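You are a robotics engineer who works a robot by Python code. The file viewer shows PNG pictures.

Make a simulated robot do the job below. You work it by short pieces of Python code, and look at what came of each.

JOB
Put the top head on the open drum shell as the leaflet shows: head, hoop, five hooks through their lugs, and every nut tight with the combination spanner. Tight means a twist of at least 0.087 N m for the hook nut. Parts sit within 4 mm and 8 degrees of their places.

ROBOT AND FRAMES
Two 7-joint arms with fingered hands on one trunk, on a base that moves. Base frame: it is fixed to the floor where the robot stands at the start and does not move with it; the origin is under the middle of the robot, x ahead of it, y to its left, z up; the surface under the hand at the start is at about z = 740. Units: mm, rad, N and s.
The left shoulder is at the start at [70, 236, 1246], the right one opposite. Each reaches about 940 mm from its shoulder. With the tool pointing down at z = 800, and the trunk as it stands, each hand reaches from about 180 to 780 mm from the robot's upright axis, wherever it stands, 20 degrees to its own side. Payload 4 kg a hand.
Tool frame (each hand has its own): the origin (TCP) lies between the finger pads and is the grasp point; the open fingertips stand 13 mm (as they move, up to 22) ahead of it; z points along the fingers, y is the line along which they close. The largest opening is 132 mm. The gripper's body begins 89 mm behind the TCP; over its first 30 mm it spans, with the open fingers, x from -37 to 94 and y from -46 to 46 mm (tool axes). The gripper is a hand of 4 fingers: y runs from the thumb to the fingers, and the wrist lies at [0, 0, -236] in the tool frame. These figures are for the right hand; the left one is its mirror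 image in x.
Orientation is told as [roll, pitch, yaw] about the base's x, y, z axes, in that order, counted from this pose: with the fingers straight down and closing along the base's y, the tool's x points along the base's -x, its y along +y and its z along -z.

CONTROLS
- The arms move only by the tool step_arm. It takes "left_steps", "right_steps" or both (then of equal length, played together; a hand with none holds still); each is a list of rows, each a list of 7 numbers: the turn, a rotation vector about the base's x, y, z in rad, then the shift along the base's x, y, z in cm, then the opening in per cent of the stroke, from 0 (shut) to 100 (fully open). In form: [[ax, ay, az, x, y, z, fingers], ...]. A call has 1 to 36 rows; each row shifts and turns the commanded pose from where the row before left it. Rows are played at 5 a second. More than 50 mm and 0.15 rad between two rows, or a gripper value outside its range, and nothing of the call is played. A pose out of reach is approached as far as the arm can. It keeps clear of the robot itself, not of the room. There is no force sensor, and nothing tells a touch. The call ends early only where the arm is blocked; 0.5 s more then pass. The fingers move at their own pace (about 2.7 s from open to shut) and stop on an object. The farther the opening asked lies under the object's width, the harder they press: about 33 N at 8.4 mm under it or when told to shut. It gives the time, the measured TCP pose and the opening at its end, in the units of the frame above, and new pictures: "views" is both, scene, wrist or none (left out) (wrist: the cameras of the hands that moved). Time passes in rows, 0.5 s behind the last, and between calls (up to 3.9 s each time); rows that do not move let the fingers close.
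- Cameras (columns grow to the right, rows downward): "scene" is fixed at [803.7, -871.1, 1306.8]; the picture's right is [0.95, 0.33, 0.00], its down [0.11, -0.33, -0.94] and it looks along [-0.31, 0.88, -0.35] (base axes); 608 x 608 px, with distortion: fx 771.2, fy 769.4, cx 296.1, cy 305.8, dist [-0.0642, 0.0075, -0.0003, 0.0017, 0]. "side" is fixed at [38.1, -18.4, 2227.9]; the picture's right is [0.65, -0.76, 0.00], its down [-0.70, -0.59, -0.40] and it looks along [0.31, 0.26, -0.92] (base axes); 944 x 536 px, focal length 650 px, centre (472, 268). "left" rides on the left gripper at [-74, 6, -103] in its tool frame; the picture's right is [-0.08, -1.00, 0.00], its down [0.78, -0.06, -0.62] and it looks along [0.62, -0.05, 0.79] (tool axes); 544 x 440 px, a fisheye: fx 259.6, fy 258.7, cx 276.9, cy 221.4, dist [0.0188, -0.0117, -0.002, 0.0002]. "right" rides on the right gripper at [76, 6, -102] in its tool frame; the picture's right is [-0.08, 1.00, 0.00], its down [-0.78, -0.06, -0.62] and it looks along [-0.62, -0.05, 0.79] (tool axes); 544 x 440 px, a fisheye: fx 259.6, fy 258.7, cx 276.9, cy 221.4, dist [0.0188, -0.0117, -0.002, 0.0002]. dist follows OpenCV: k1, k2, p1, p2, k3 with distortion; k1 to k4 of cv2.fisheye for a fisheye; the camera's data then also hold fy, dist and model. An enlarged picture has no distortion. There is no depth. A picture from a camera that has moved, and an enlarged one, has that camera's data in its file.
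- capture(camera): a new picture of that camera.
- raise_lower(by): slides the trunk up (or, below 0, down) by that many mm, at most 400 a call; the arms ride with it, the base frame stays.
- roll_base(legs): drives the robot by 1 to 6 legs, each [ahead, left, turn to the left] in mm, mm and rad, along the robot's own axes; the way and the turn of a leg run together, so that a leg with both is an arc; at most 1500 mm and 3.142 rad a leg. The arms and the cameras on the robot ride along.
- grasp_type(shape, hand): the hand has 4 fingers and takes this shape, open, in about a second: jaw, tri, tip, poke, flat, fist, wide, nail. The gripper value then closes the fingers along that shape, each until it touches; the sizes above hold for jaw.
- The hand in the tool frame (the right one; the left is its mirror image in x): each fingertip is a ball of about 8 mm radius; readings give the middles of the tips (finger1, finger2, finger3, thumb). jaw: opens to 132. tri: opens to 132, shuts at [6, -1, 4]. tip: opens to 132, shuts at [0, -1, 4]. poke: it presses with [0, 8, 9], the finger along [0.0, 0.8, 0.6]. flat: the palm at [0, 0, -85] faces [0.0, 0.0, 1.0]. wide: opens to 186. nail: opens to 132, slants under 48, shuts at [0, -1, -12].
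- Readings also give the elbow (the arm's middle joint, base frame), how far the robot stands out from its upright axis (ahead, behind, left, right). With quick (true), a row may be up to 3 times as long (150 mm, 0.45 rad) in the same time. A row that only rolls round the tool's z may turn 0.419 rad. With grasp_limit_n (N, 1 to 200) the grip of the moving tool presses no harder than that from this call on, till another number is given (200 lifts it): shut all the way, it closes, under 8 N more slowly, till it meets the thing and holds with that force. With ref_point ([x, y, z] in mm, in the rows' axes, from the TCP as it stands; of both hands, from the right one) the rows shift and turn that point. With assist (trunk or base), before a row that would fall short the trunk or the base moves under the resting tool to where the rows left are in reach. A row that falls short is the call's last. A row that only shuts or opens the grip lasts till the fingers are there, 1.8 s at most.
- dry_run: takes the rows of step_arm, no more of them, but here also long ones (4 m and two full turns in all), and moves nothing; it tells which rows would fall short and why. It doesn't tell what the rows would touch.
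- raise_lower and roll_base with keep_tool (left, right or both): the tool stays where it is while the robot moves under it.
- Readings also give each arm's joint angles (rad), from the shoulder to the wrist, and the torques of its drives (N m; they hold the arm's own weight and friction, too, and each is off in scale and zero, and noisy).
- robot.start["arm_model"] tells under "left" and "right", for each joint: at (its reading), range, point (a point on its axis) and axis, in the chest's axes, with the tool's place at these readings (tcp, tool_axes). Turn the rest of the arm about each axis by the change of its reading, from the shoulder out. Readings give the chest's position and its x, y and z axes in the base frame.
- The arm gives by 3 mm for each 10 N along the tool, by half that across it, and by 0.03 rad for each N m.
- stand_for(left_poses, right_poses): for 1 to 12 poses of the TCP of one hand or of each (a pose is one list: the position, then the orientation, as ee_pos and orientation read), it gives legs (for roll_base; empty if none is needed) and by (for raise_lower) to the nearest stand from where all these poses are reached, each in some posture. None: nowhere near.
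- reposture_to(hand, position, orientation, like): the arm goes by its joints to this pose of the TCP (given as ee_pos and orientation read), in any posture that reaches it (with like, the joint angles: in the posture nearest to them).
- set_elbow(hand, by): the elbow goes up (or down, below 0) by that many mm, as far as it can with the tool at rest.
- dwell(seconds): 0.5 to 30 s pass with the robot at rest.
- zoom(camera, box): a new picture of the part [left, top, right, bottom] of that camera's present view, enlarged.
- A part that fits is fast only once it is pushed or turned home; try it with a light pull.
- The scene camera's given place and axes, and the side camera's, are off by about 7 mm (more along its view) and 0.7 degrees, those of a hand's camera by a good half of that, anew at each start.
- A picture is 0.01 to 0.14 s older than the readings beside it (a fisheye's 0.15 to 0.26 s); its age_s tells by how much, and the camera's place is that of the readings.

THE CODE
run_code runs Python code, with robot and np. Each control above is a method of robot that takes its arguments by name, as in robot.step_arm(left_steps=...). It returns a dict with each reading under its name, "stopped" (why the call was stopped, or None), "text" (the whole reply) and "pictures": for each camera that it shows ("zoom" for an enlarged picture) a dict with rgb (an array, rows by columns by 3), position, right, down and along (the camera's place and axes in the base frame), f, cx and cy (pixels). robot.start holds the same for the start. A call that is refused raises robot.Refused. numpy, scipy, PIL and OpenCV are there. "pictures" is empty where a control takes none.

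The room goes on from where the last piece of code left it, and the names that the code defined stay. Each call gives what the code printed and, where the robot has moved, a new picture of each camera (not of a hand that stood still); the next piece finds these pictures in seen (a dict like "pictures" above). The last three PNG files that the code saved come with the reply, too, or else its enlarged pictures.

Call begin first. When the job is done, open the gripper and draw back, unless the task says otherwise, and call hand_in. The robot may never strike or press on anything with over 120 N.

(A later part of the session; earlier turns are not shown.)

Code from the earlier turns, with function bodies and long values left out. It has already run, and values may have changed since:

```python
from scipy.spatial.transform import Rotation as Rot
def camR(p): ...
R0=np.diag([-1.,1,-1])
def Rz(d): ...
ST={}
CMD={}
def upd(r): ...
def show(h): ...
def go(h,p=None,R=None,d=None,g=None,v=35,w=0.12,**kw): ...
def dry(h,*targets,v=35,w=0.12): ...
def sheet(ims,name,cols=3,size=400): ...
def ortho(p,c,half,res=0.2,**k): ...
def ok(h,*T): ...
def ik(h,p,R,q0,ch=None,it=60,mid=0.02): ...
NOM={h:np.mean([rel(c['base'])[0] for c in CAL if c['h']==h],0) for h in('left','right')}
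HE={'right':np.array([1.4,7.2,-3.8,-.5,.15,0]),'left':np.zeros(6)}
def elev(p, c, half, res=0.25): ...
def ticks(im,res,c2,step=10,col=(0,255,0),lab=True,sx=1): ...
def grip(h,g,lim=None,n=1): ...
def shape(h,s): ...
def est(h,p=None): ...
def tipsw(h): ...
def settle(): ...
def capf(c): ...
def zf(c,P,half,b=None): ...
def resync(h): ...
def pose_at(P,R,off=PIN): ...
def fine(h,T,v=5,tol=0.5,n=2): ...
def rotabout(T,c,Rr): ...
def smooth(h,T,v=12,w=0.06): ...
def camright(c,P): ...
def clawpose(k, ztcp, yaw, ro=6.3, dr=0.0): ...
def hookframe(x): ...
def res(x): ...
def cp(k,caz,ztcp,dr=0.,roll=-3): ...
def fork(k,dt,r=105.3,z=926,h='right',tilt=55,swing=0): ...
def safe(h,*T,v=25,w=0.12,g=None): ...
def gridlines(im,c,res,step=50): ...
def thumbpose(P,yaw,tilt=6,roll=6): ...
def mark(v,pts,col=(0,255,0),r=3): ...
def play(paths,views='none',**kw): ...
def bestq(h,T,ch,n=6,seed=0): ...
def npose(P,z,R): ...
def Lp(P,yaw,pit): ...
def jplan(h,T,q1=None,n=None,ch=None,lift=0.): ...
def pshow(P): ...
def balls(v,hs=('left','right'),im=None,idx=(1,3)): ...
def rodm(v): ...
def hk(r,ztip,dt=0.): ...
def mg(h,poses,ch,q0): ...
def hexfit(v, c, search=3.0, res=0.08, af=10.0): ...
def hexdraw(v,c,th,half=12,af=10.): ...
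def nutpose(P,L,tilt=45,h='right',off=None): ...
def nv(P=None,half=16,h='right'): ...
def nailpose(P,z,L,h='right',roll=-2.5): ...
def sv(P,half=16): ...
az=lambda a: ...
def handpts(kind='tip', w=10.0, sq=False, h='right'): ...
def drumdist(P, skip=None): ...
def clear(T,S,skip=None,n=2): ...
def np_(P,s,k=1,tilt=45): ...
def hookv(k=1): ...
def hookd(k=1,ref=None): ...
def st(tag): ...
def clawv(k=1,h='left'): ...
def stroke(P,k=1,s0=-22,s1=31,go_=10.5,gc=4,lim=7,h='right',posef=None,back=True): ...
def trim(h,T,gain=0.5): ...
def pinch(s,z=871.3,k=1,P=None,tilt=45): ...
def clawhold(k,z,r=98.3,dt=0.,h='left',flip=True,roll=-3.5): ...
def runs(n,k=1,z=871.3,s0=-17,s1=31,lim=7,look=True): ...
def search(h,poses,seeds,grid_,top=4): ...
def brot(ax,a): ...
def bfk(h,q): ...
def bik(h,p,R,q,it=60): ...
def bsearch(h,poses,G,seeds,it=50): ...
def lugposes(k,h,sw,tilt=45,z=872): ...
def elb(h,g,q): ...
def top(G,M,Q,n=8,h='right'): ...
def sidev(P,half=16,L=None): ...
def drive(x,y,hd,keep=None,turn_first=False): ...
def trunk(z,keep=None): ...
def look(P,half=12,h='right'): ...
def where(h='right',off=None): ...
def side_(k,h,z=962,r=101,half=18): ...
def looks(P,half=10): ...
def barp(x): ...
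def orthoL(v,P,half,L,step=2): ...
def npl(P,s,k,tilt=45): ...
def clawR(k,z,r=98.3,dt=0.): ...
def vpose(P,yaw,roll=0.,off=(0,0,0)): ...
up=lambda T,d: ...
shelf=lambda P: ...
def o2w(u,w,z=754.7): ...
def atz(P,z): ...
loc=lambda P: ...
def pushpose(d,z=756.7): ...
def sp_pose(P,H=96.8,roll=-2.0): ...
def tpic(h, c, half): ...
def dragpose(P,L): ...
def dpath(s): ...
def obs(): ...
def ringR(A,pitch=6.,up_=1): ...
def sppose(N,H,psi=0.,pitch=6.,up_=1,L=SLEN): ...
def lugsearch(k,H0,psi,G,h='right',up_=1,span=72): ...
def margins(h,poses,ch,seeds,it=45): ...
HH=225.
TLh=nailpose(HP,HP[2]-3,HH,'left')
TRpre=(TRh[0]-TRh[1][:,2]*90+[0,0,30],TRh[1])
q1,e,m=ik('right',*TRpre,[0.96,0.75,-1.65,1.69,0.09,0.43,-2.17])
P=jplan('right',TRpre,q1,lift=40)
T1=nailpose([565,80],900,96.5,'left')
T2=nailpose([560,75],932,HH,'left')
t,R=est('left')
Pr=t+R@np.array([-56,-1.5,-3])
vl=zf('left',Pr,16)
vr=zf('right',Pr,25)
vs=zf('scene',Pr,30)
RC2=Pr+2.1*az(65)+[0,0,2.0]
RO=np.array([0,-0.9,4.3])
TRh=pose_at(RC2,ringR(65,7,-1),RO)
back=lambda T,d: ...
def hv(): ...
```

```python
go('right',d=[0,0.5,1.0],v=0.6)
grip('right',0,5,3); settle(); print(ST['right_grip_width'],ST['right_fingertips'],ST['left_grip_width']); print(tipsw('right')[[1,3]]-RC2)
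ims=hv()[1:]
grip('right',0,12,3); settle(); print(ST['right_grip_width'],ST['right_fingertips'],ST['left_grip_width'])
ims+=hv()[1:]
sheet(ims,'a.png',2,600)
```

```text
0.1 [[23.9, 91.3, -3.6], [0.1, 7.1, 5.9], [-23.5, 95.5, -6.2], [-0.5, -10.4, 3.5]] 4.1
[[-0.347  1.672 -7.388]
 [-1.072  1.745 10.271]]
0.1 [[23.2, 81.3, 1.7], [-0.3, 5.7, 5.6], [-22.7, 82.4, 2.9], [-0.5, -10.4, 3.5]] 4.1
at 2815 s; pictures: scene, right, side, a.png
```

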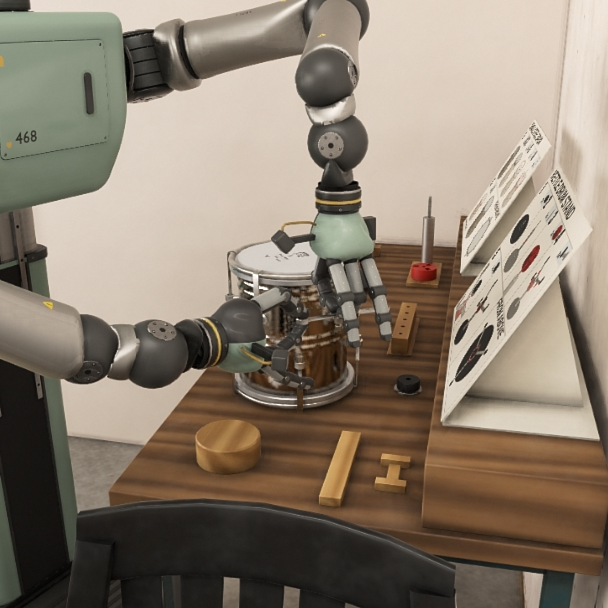

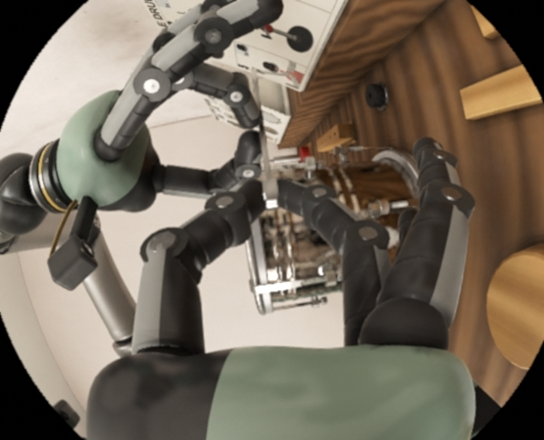

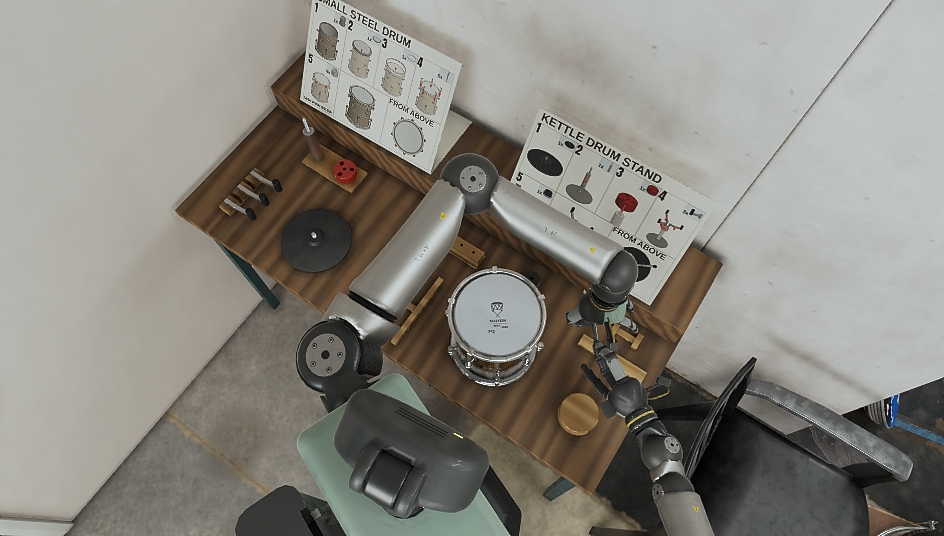

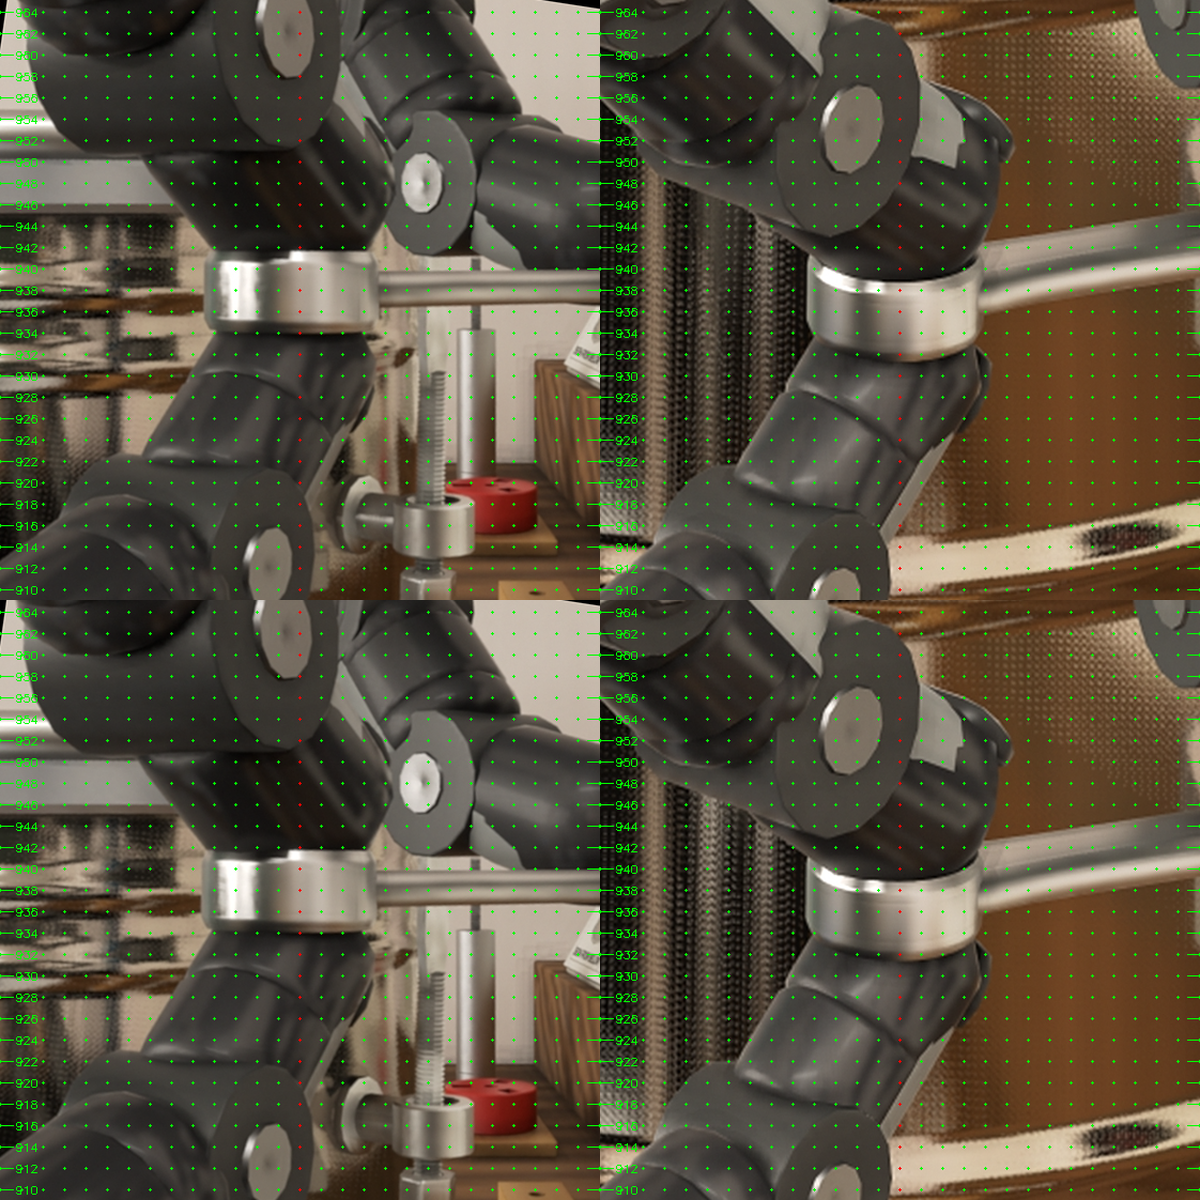

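```python
grip('right',0,20,2)
grip('left',22,5,3); settle(); print(ST['right_grip_width'],ST['right_fingertips'])
Pm=RC2+az(45)*62
def sv_(): return [ticks(elev(zf('right',Pm,85),Pm,80,0.25),0.25,Pm[2],5),ticks(elev(zf('scene',Pm,85),Pm,80,0.25),0.25,Pm[2],5)]
ims=sv_(); upd(robot.dwell(seconds=5)); ims+=sv_()
sheet(ims,'a.png',2,640)
```

```text
0.1 [[23.2, 78.0, 2.9], [0.6, 6.1, 4.6], [-23.1, 78.7, 4.5], [-0.7, -10.1, 4.3]]
at 2824 s; pictures: scene, left, side, a.png
```

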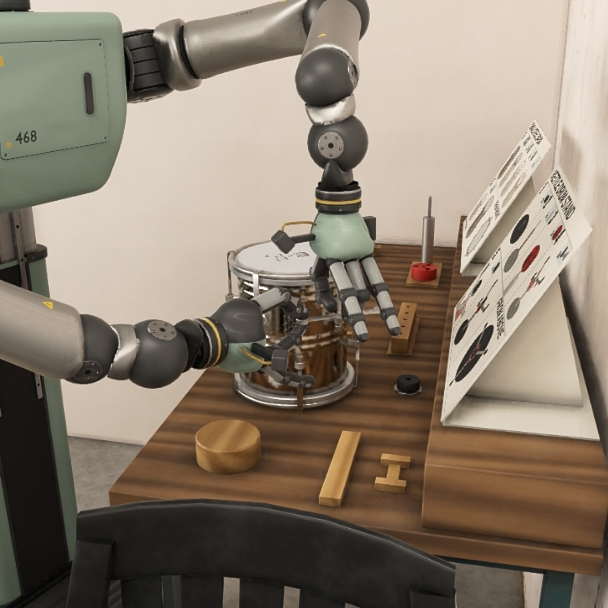

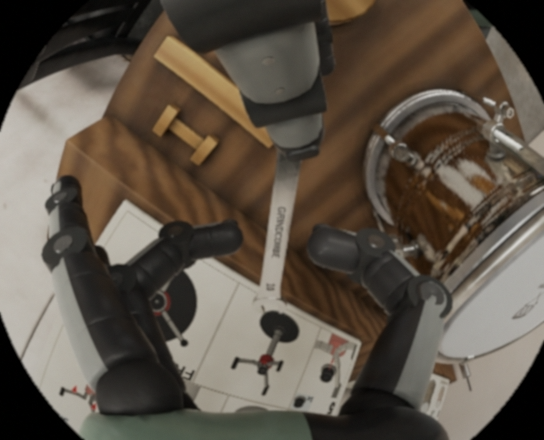

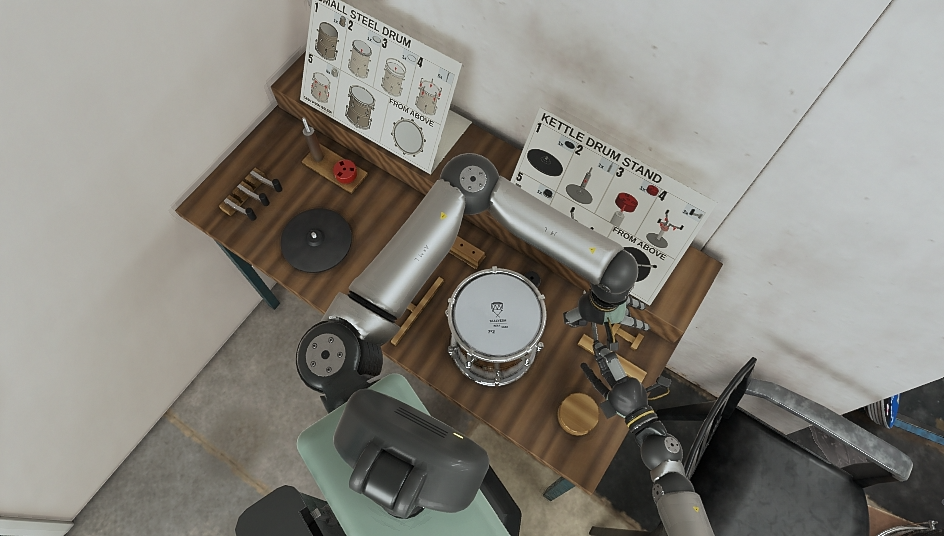

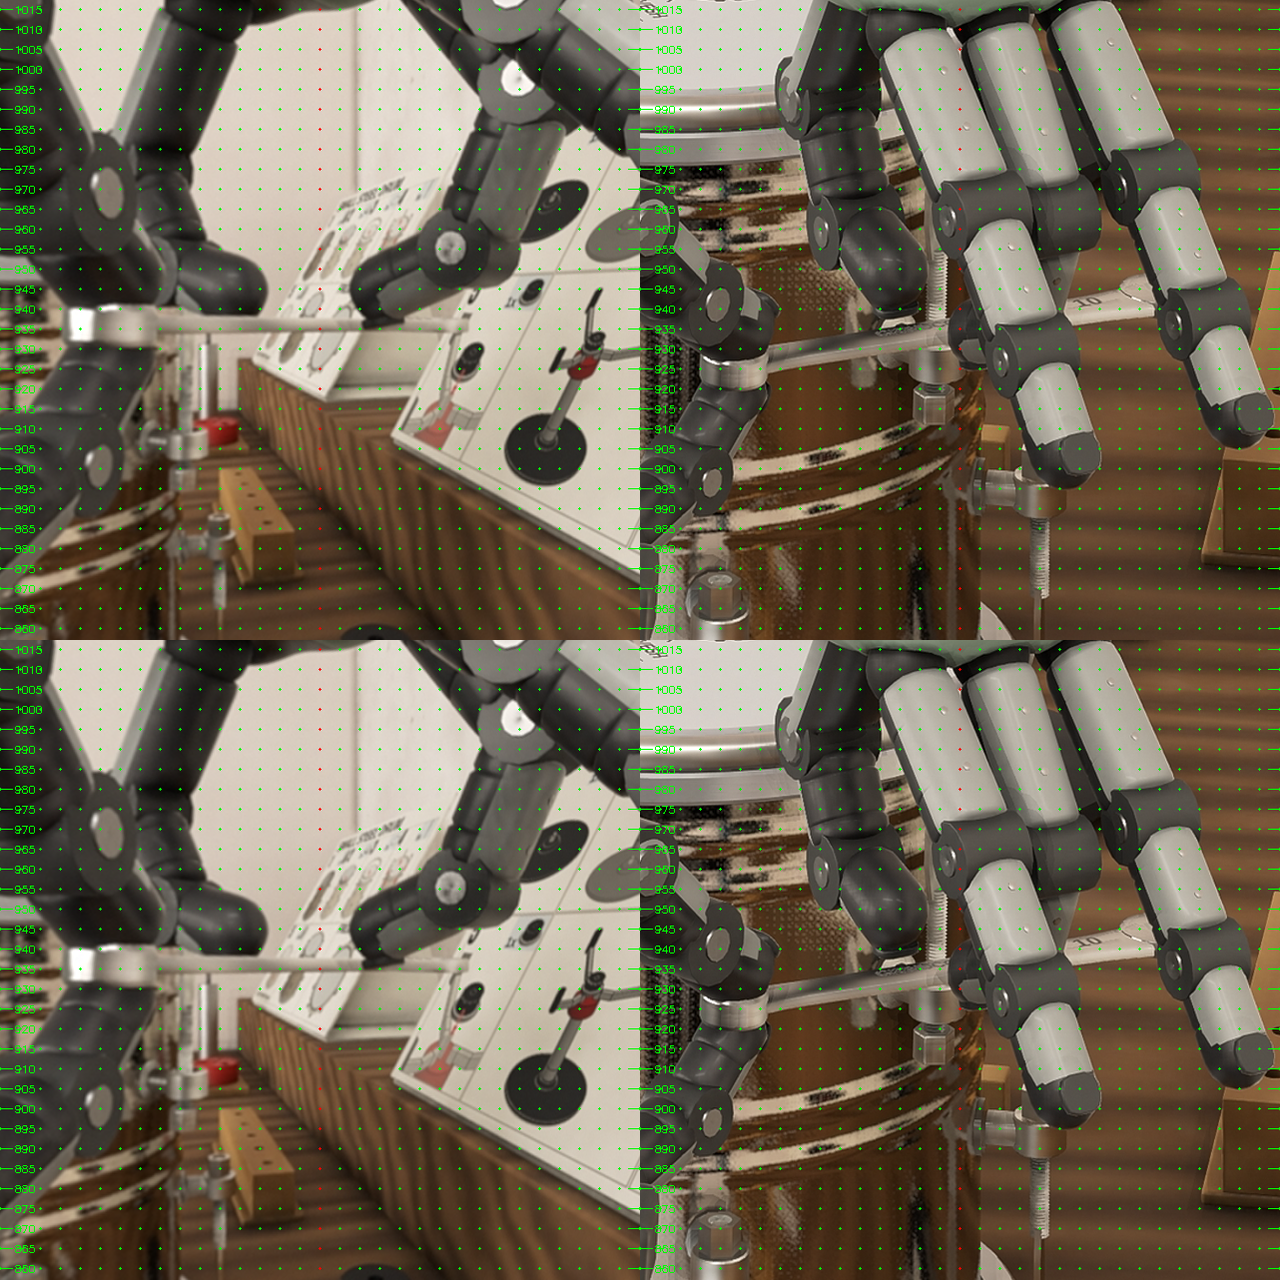

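```python
go('left',d=[0,0,25],v=8); go('left',d=[10,15,40],v=15)
safe('left',(np.array([520.,130,1080]),Rz(200)@R0),(np.array([430.,330,1110]),Rz(120)@R0),v=30)
Ta=pose_at(np.array([450.,-30,1000]),ringR(55,7,-1),RO)
safe('right',Ta,v=15)
# roll about the tool's z; joint 7 must rise
c=Ta[0]; path=[(Ta[0],Rot.from_rotvec(az(55)*np.radians(a)).as_matrix()@Ta[1]) for a in (45,90,135,180)]
for sg in (1,-1):
    path=[(Ta[0],Rot.from_rotvec(az(55)*np.radians(a*sg)).as_matrix()@Ta[1]) for a in (45,90,135,180)]
    q=np.array(ST['right_joint angles'])
    for p in path: q,e,m=ik('right',*p,q)
    print(sg,q,e,m,dry('right',*path)[:200])
```

```text
1 [ 0.456  0.956 -1.062  2.003  0.034  0.401  0.852] 3.1623534046525287e-13 0.510704699528739 every row is in reach
right fingertips at the last pose, as now bent (base frame): [[424.0, -26.0, 1076.0], [449.0, -30.0, 1005.0], [462.0, -51.0, 1077.0], [449.0, -30.0, 989.0]]
-1 [ 1.945  0.594 -2.566  2.017  1.085  0.304 -3.002] 735.8262979326504 0.0 right hand would fall short: row 2, 3, 4 (row 2: joint 3, 7 at its end (1 is at the shoulder); short by 2.0 mm and 0.541 rad; another posture of the arm reaches the last pose; with assist the robot lo
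at 2833 s; pictures: scene, right, left, side
```

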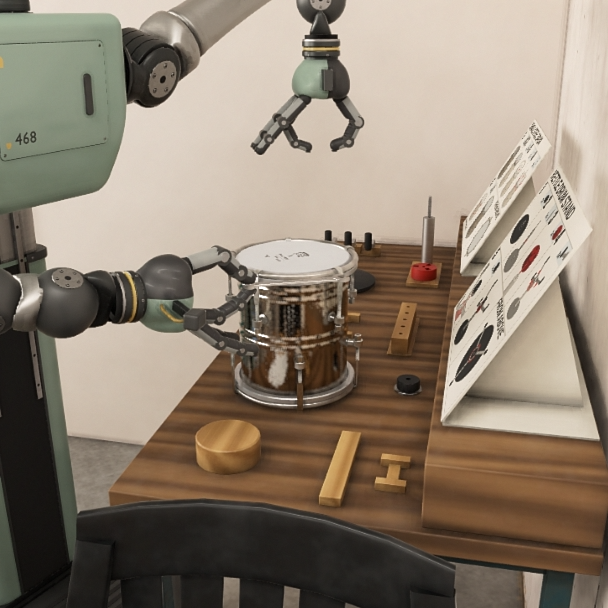

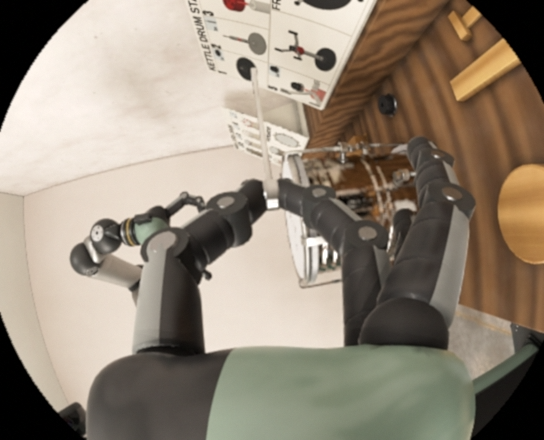

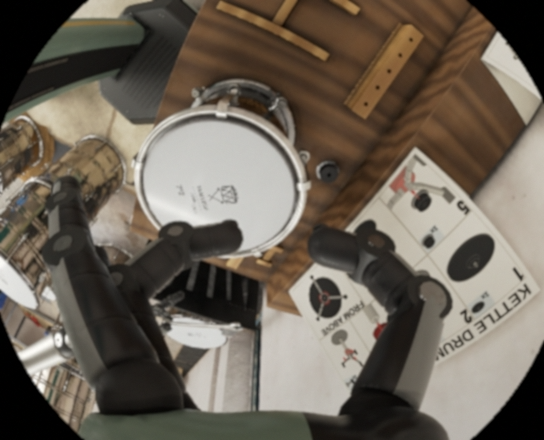

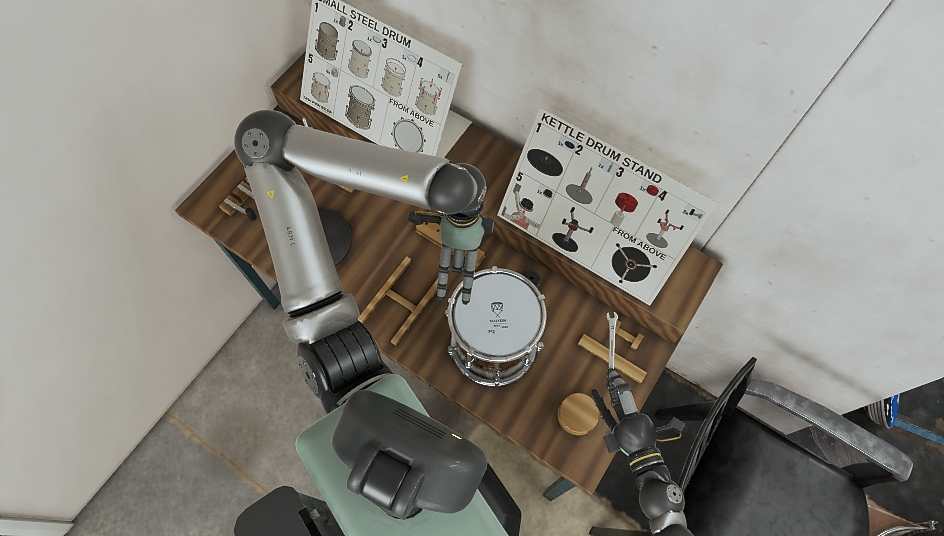

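```python
path=[(Ta[0],Rot.from_rotvec(az(55)*np.radians(a)).as_matrix()@Ta[1]) for a in np.linspace(0,180,24)[1:]]
play({'right':path}); settle(); show('right'); print(ST['right_fingertips'],ST['right_elbow'])
t,R=est('right'); ring=t+R@RO; Pm=ring+az(75)*62; Pj=ring+az(75)*124; print(ring)
v1=zf('side',Pm,90); v2=zf('right',Pj,25); v3=zf('scene',Pm,80)
sheet([ticks(ortho(v1,Pm,80,0.2,ex=az(75),ey=az(-15)),0.2,0,5,lab=False),ticks(elev(v2,Pj,20,0.05),0.05,Pj[2],2),ticks(elev(v3,Pm,70,0.2),0.2,Pm[2],5)],'a.png',3,700)
```

```text
right pos [447.5 -33.3 998.6] ori [ 96.944  -0.172 -35.008] w 0.1 err [ 0.011  0.286 -1.031] [-0.144 -0.109 -0.008] q [ 0.848  1.011 -1.602  1.998  0.37   0.384  0.97 ]
[[22.9, 76.5, 4.6], [0.1, 3.8, 4.8], [-23.4, 77.6, 2.6], [-0.1, -10.1, 3.0]] [65.5, -446.1, 1103.9]
[450.004 -29.032 998.796]
at 2839 s; pictures: scene, right, side
```

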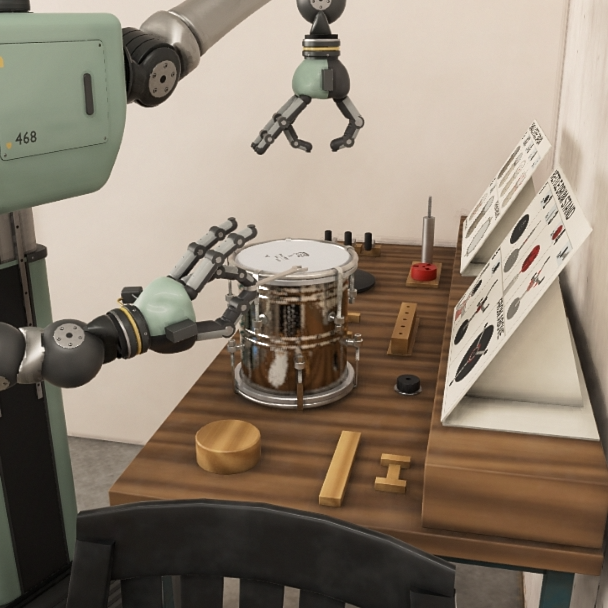

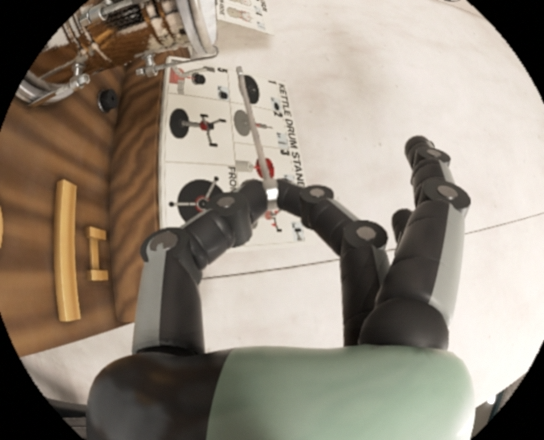

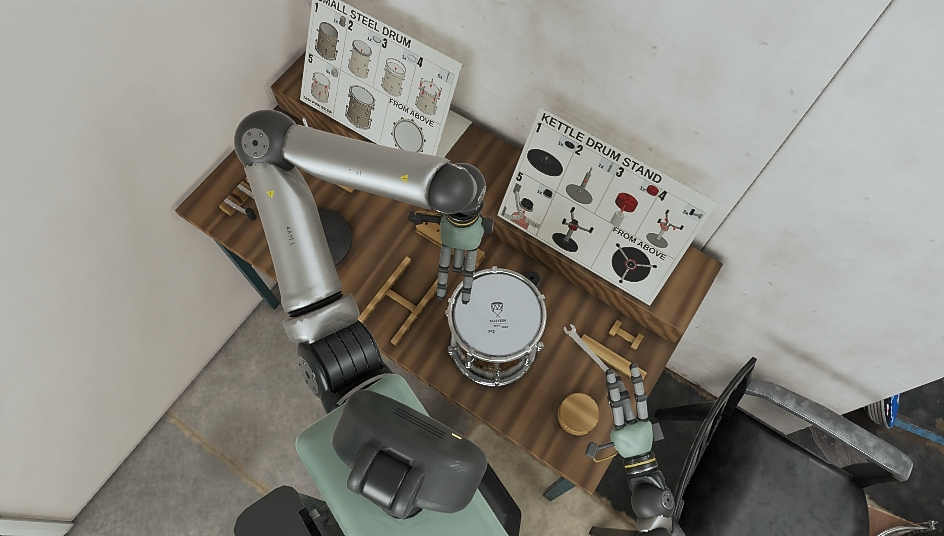

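```python
def tfr(v):
    # the same picture with its camera given in the tool frame (right or left hand)
    h=v['cam']; t,R=v['tool']; q=dict(v); t=(t+ (np.array(v['position0']) if 'position0' in v else t+R@NOM[h])-R@NOM[h])/2
    return q
def toolpic(h,c,half):
    settle(); p=capf(h); t,R=est(h); v=zf(h,t+R@np.array(c,float),half,p); q=dict(v)
    # express the camera in the tool frame with the fixed nominal mount
    Rm=v['tool'][1]; Rc=Rm.T@camR(v); he=HE.get(h,np.zeros(6))
    q['right'],q['down'],q['along']=Rc.T; q['position']=NOM[h]+Rm.T@camR(v)@he[:3]; return q
JT=np.array([42.,-16,120])
def tview(q,c,half,res=None):
    d=np.array(c,float)-q['position']; d[1]=0; d/=np.linalg.norm(d); ex=np.cross(d,[0,1.,0]); res=res or half/300
    return ortho(q,c,half,res,ex=ex,ey=(0,-1,0))
ims=[]
for i in range(3):
    q=toolpic('right',JT,30); ims.append(ticks(tview(q,JT,24),0.08,JT[1],2)); print(ST['time_s'],ST['right_fingertips'],q['position'],q['along'])
    if i<2: upd(robot.dwell(seconds=7))
ims+=[ticks(ortho(v1,Pm,80,0.2,ex=az(75),ey=az(-15)),0.2,0,5,lab=False),ticks(elev(v3,Pm,70,0.2),0.2,Pm[2],5),zf('scene',ring,20)]
sheet(ims,'b.png',3,600)
```

```text
2838.9 [[22.9, 76.5, 4.6], [0.1, 3.8, 4.8], [-23.4, 77.6, 2.6], [-0.1, -10.1, 3.0]] [  72.33     7.338 -109.73 ] [-0.622 -0.044  0.782]
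2846.4 [[22.9, 76.5, 4.6], [0.1, 3.8, 4.8], [-23.4, 77.6, 2.6], [-0.1, -10.1, 3.0]] [  72.33    7.34 -109.73] [-0.622 -0.044  0.782]
2853.9 [[22.9, 76.5, 4.6], [0.1, 3.8, 4.8], [-23.4, 77.6, 2.6], [-0.1, -10.1, 3.0]] [  72.33    7.34 -109.73] [-0.622 -0.044  0.782]
at 2854 s; pictures: scene, side, b.png
```

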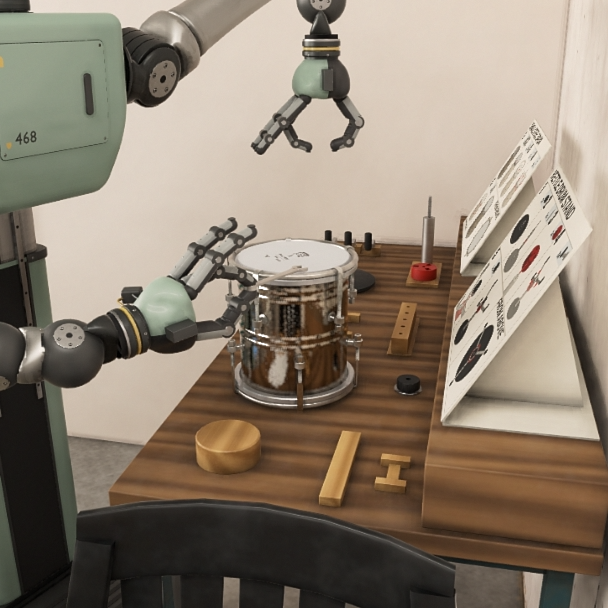

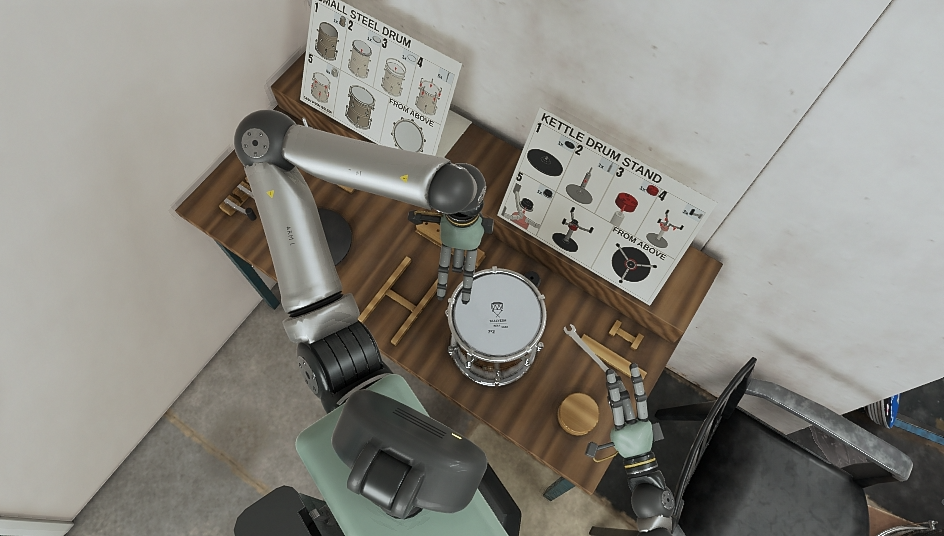

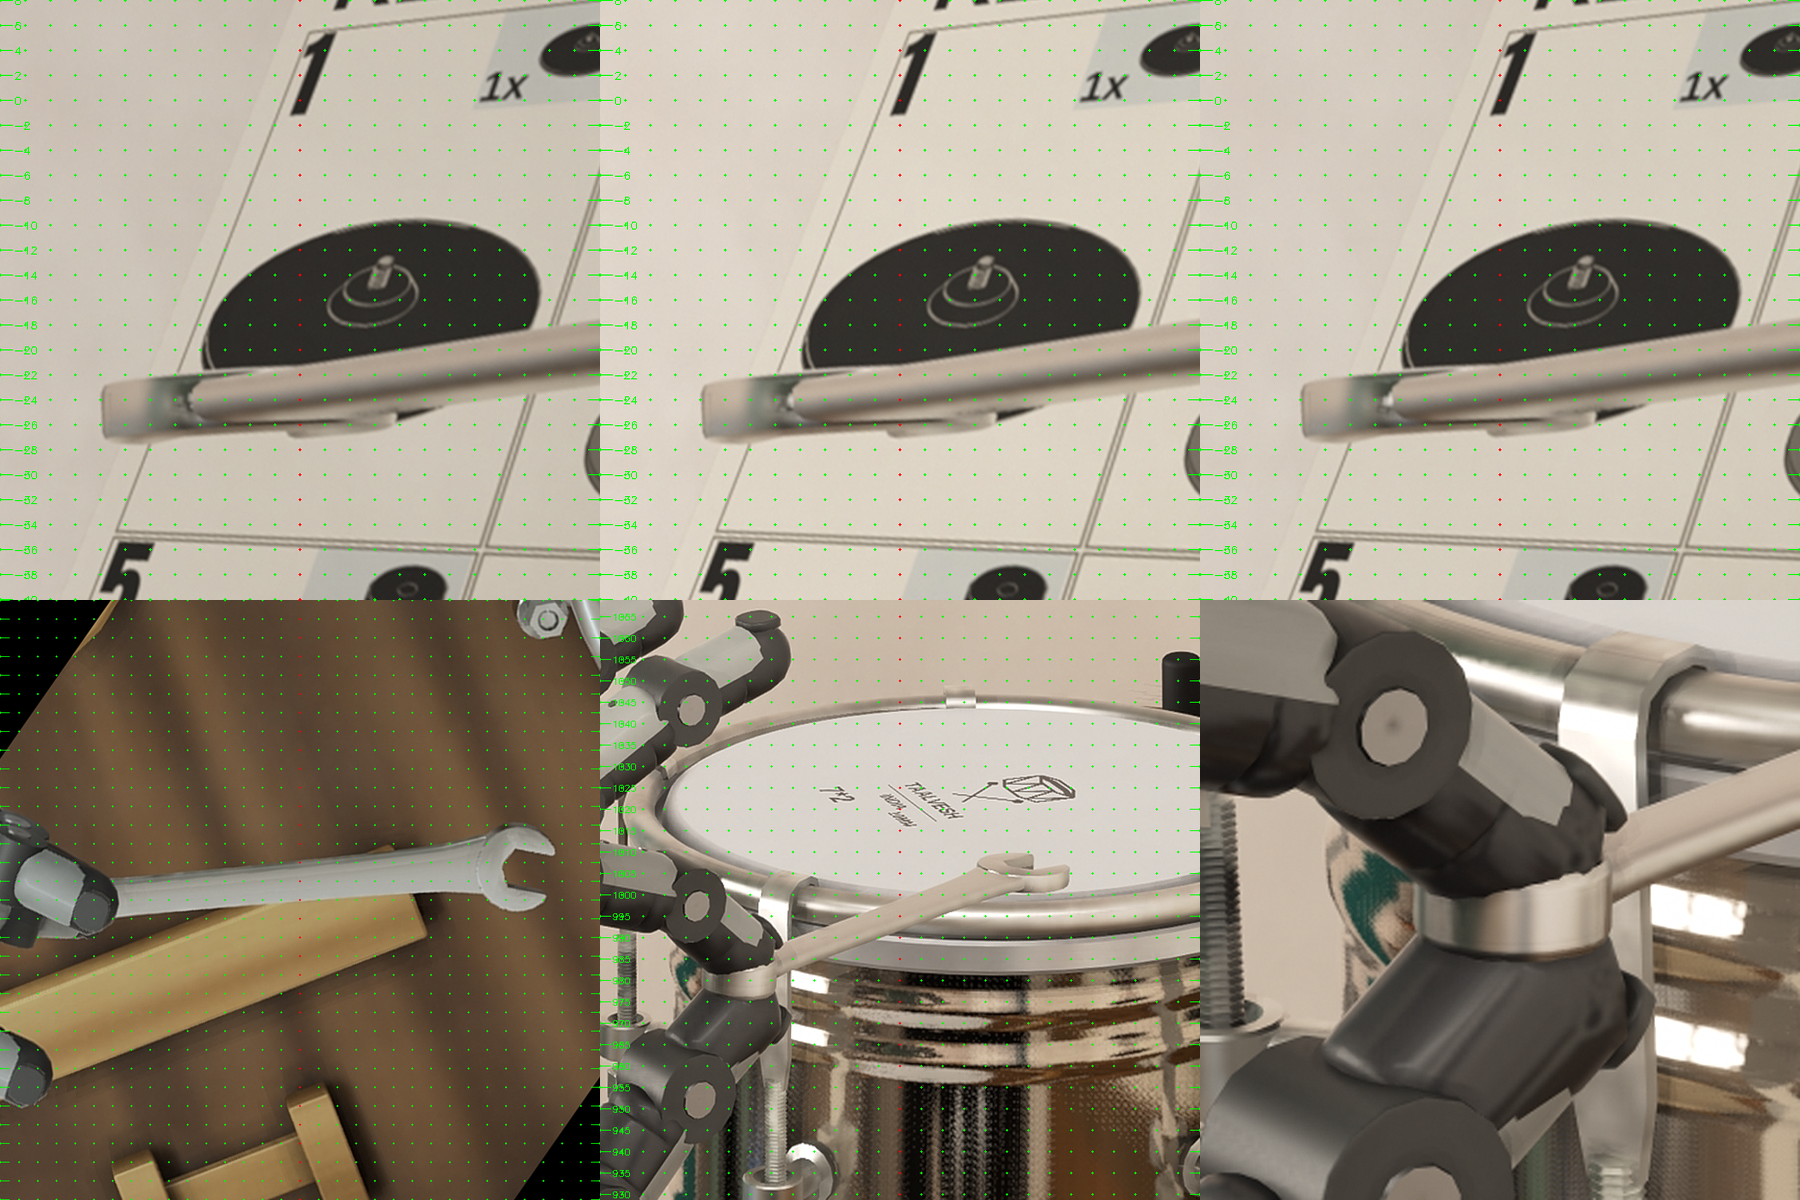

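```python
JT=np.array([47.,-22,117])
def tipim(h='right'): return ticks(tview(toolpic(h,JT,26),JT,21),0.07,JT[1],2)
ims=[tipim()]
grip('right',0,32,3); ims.append(tipim()); print(ST['right_fingertips'])
T0=CMD['right']; c=est('right')[0]+az(78)*124
sw=[rotabout(T0,c,Rz(-a)) for a in (4,9,14,18,20,20,16,10,4,0)]
assert ok('right',*sw)
for i in range(2): play({'right':sw}); ims.append(tipim())
print(ST['right_fingertips'])
sheet(ims,'c.png',2,600)
```

```text
[[22.8, 77.8, 3.1], [0.1, 3.8, 4.8], [-23.6, 77.5, 2.7], [-0.1, -9.9, 3.3]]
[[22.8, 77.8, 3.1], [-0.5, 2.7, 4.3], [-23.6, 77.5, 2.7], [0.1, -7.8, 2.4]]
at 2862 s; pictures: scene, side, c.png
```

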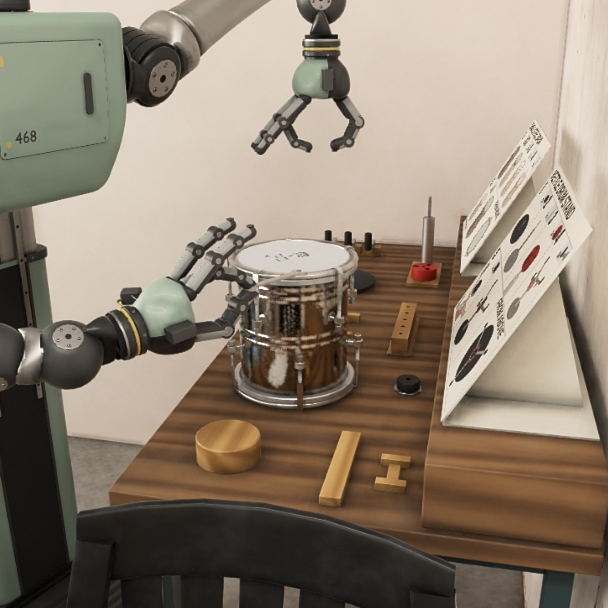

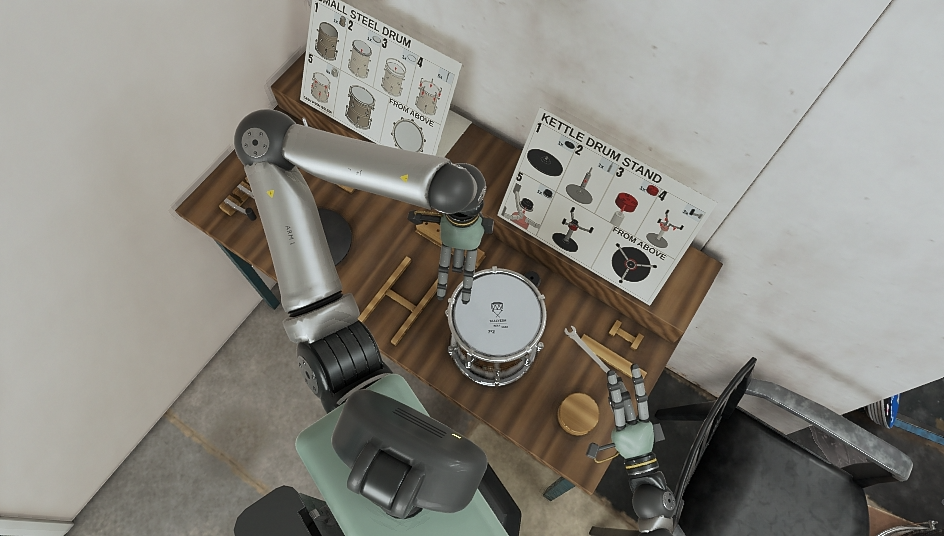

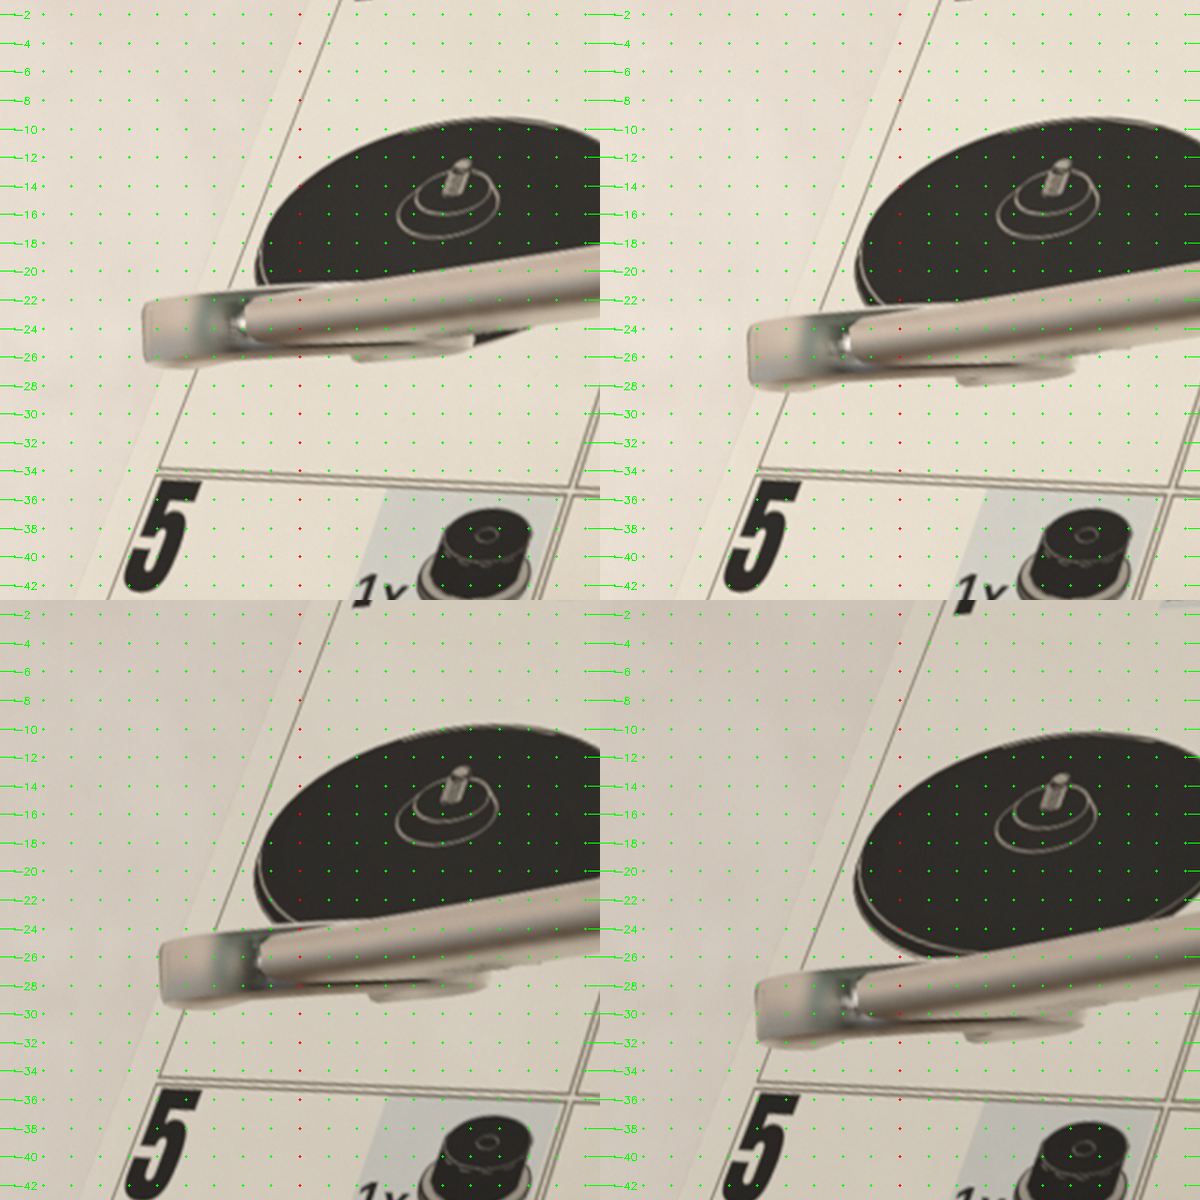

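```python
ims=[]
grip('right',0,11,4); ims.append(tipim()); print(ST['right_fingertips'])
for i in range(3): play({'right':sw}); ims.append(tipim()); print(ST['right_fingertips'][1::2])
ims.append(zf('scene',where('right',RO),20))
sheet(ims,'d.png',3,600)
```

```text
[[22.7, 80.7, 2.4], [0.1, 3.7, 5.0], [-23.5, 80.9, 1.6], [0.3, -8.5, 3.3]]
[[0.1, 3.7, 5.0], [0.3, -8.5, 3.3]]
[[0.1, 3.7, 5.0], [0.3, -8.5, 3.3]]
[[0.1, 3.7, 5.0], [0.3, -8.5, 3.3]]
at 2872 s; pictures: scene, side, d.png
```

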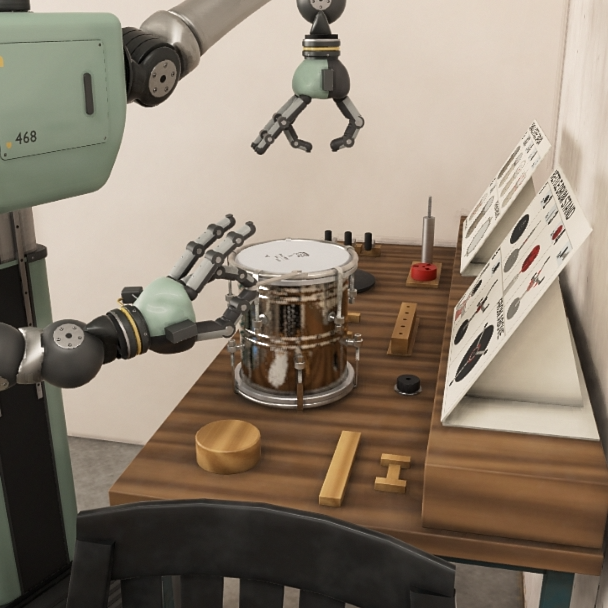

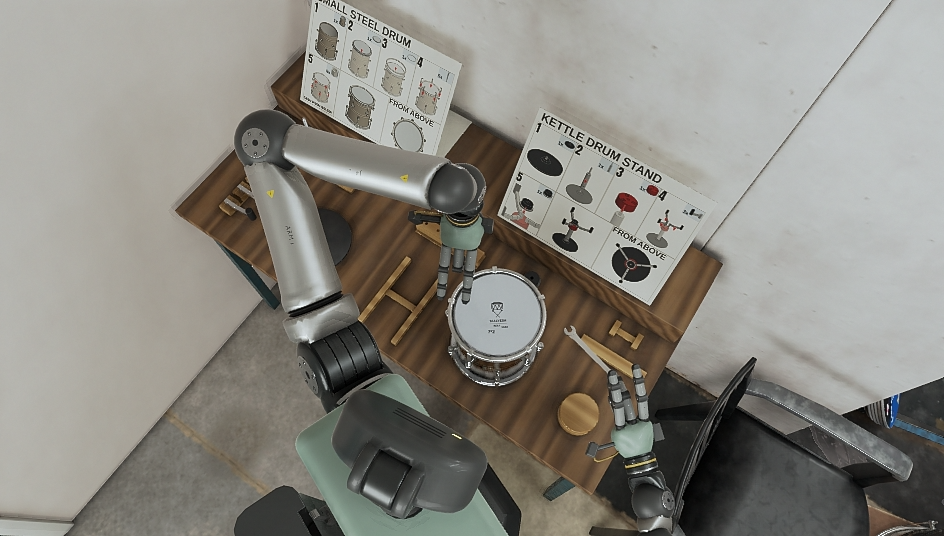

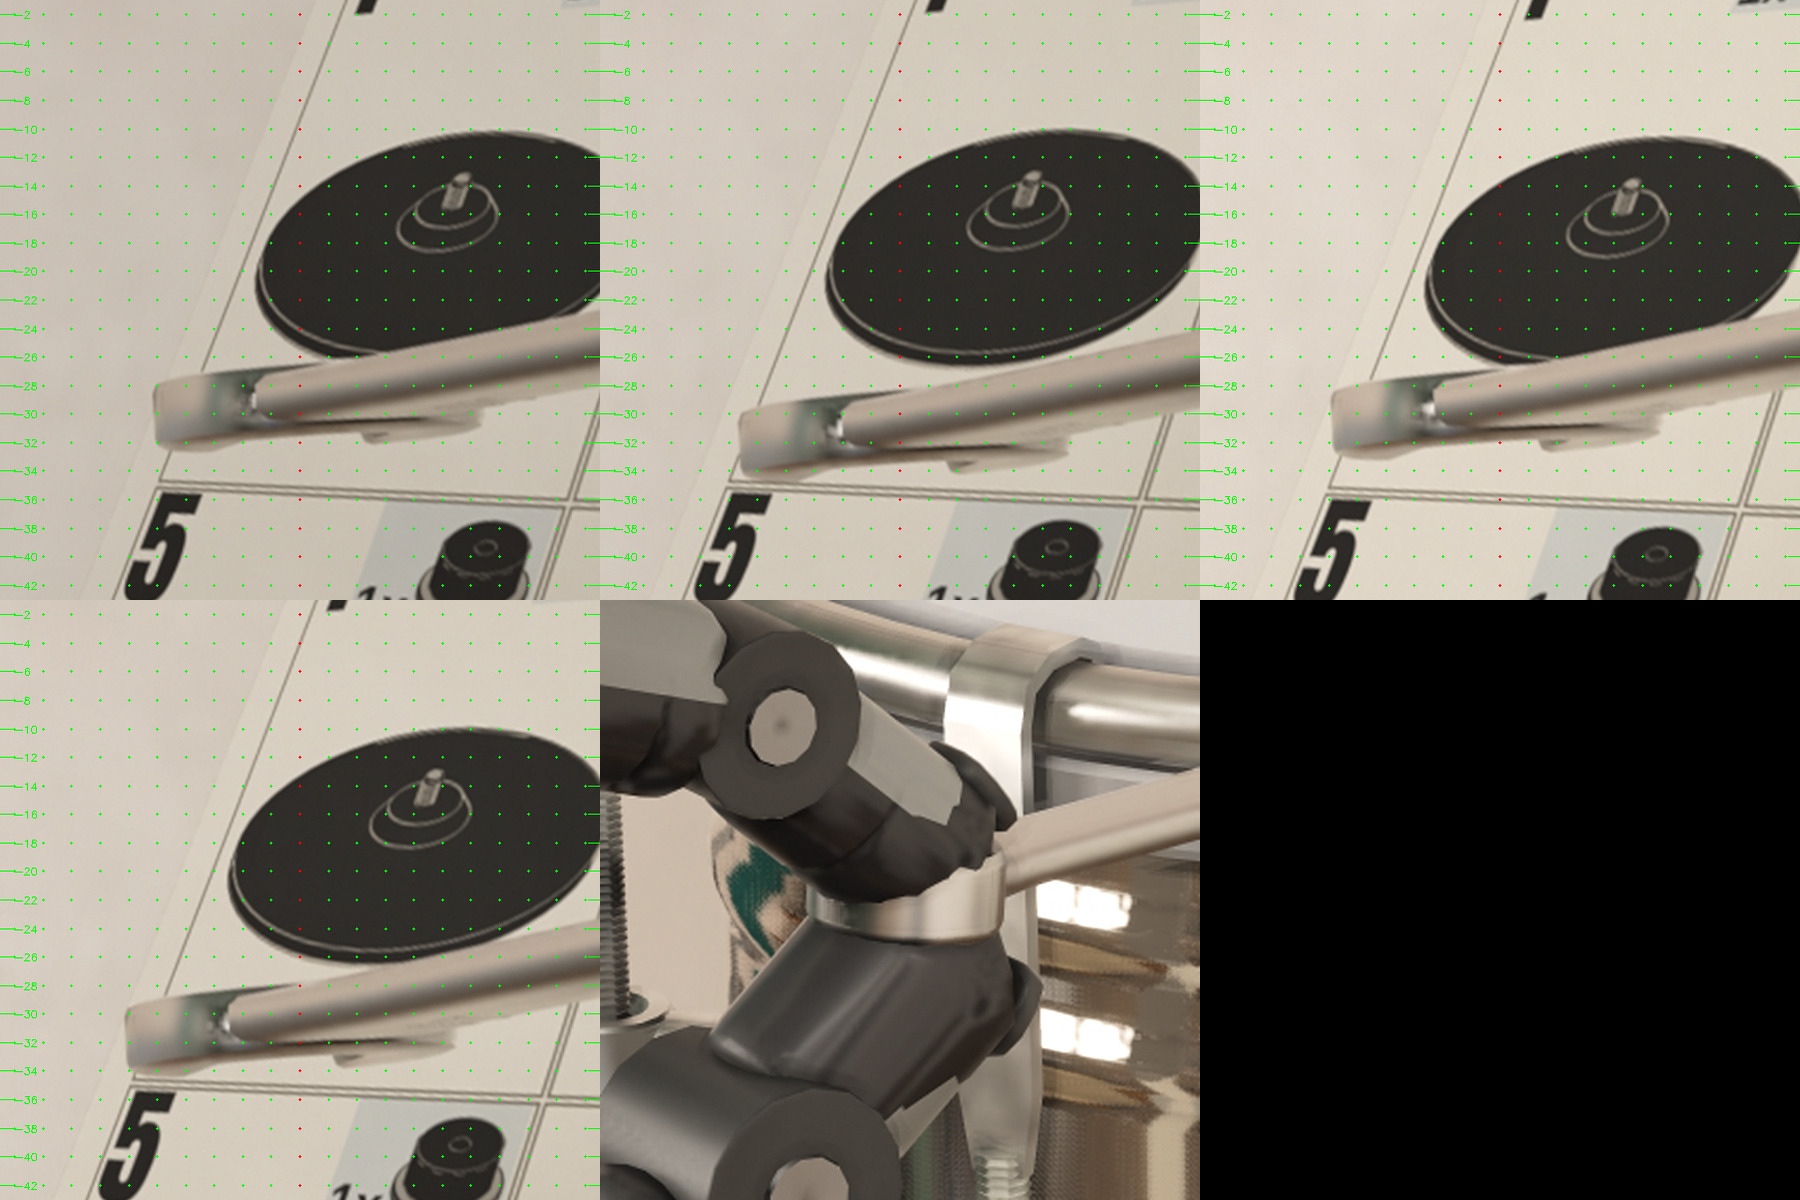

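```python
ims=[]; JT=np.array([47.,-28,117])
grip('right',0,6,4); ims.append(tipim()); print(ST['right_fingertips'])
for i in range(4): play({'right':sw}); ims.append(tipim()); print(ST['right_fingertips'][1::2])
ims.append(zf('scene',where('right',RO),20))
sheet(ims,'a.png',3,600)
```

```text
[[23.1, 90.7, -2.9], [-0.3, 4.5, 5.3], [-23.3, 89.9, -2.5], [0.3, -8.5, 3.3]]
[[-0.3, 4.5, 5.3], [0.3, -8.5, 3.3]]
[[0.0, 3.9, 5.6], [-0.8, -9.8, 3.0]]
[[0.0, 3.9, 5.6], [-0.8, -9.8, 3.0]]
[[-0.2, 5.1, 4.9], [0.3, -9.2, 2.9]]
at 2886 s; pictures: scene, side, a.png
```

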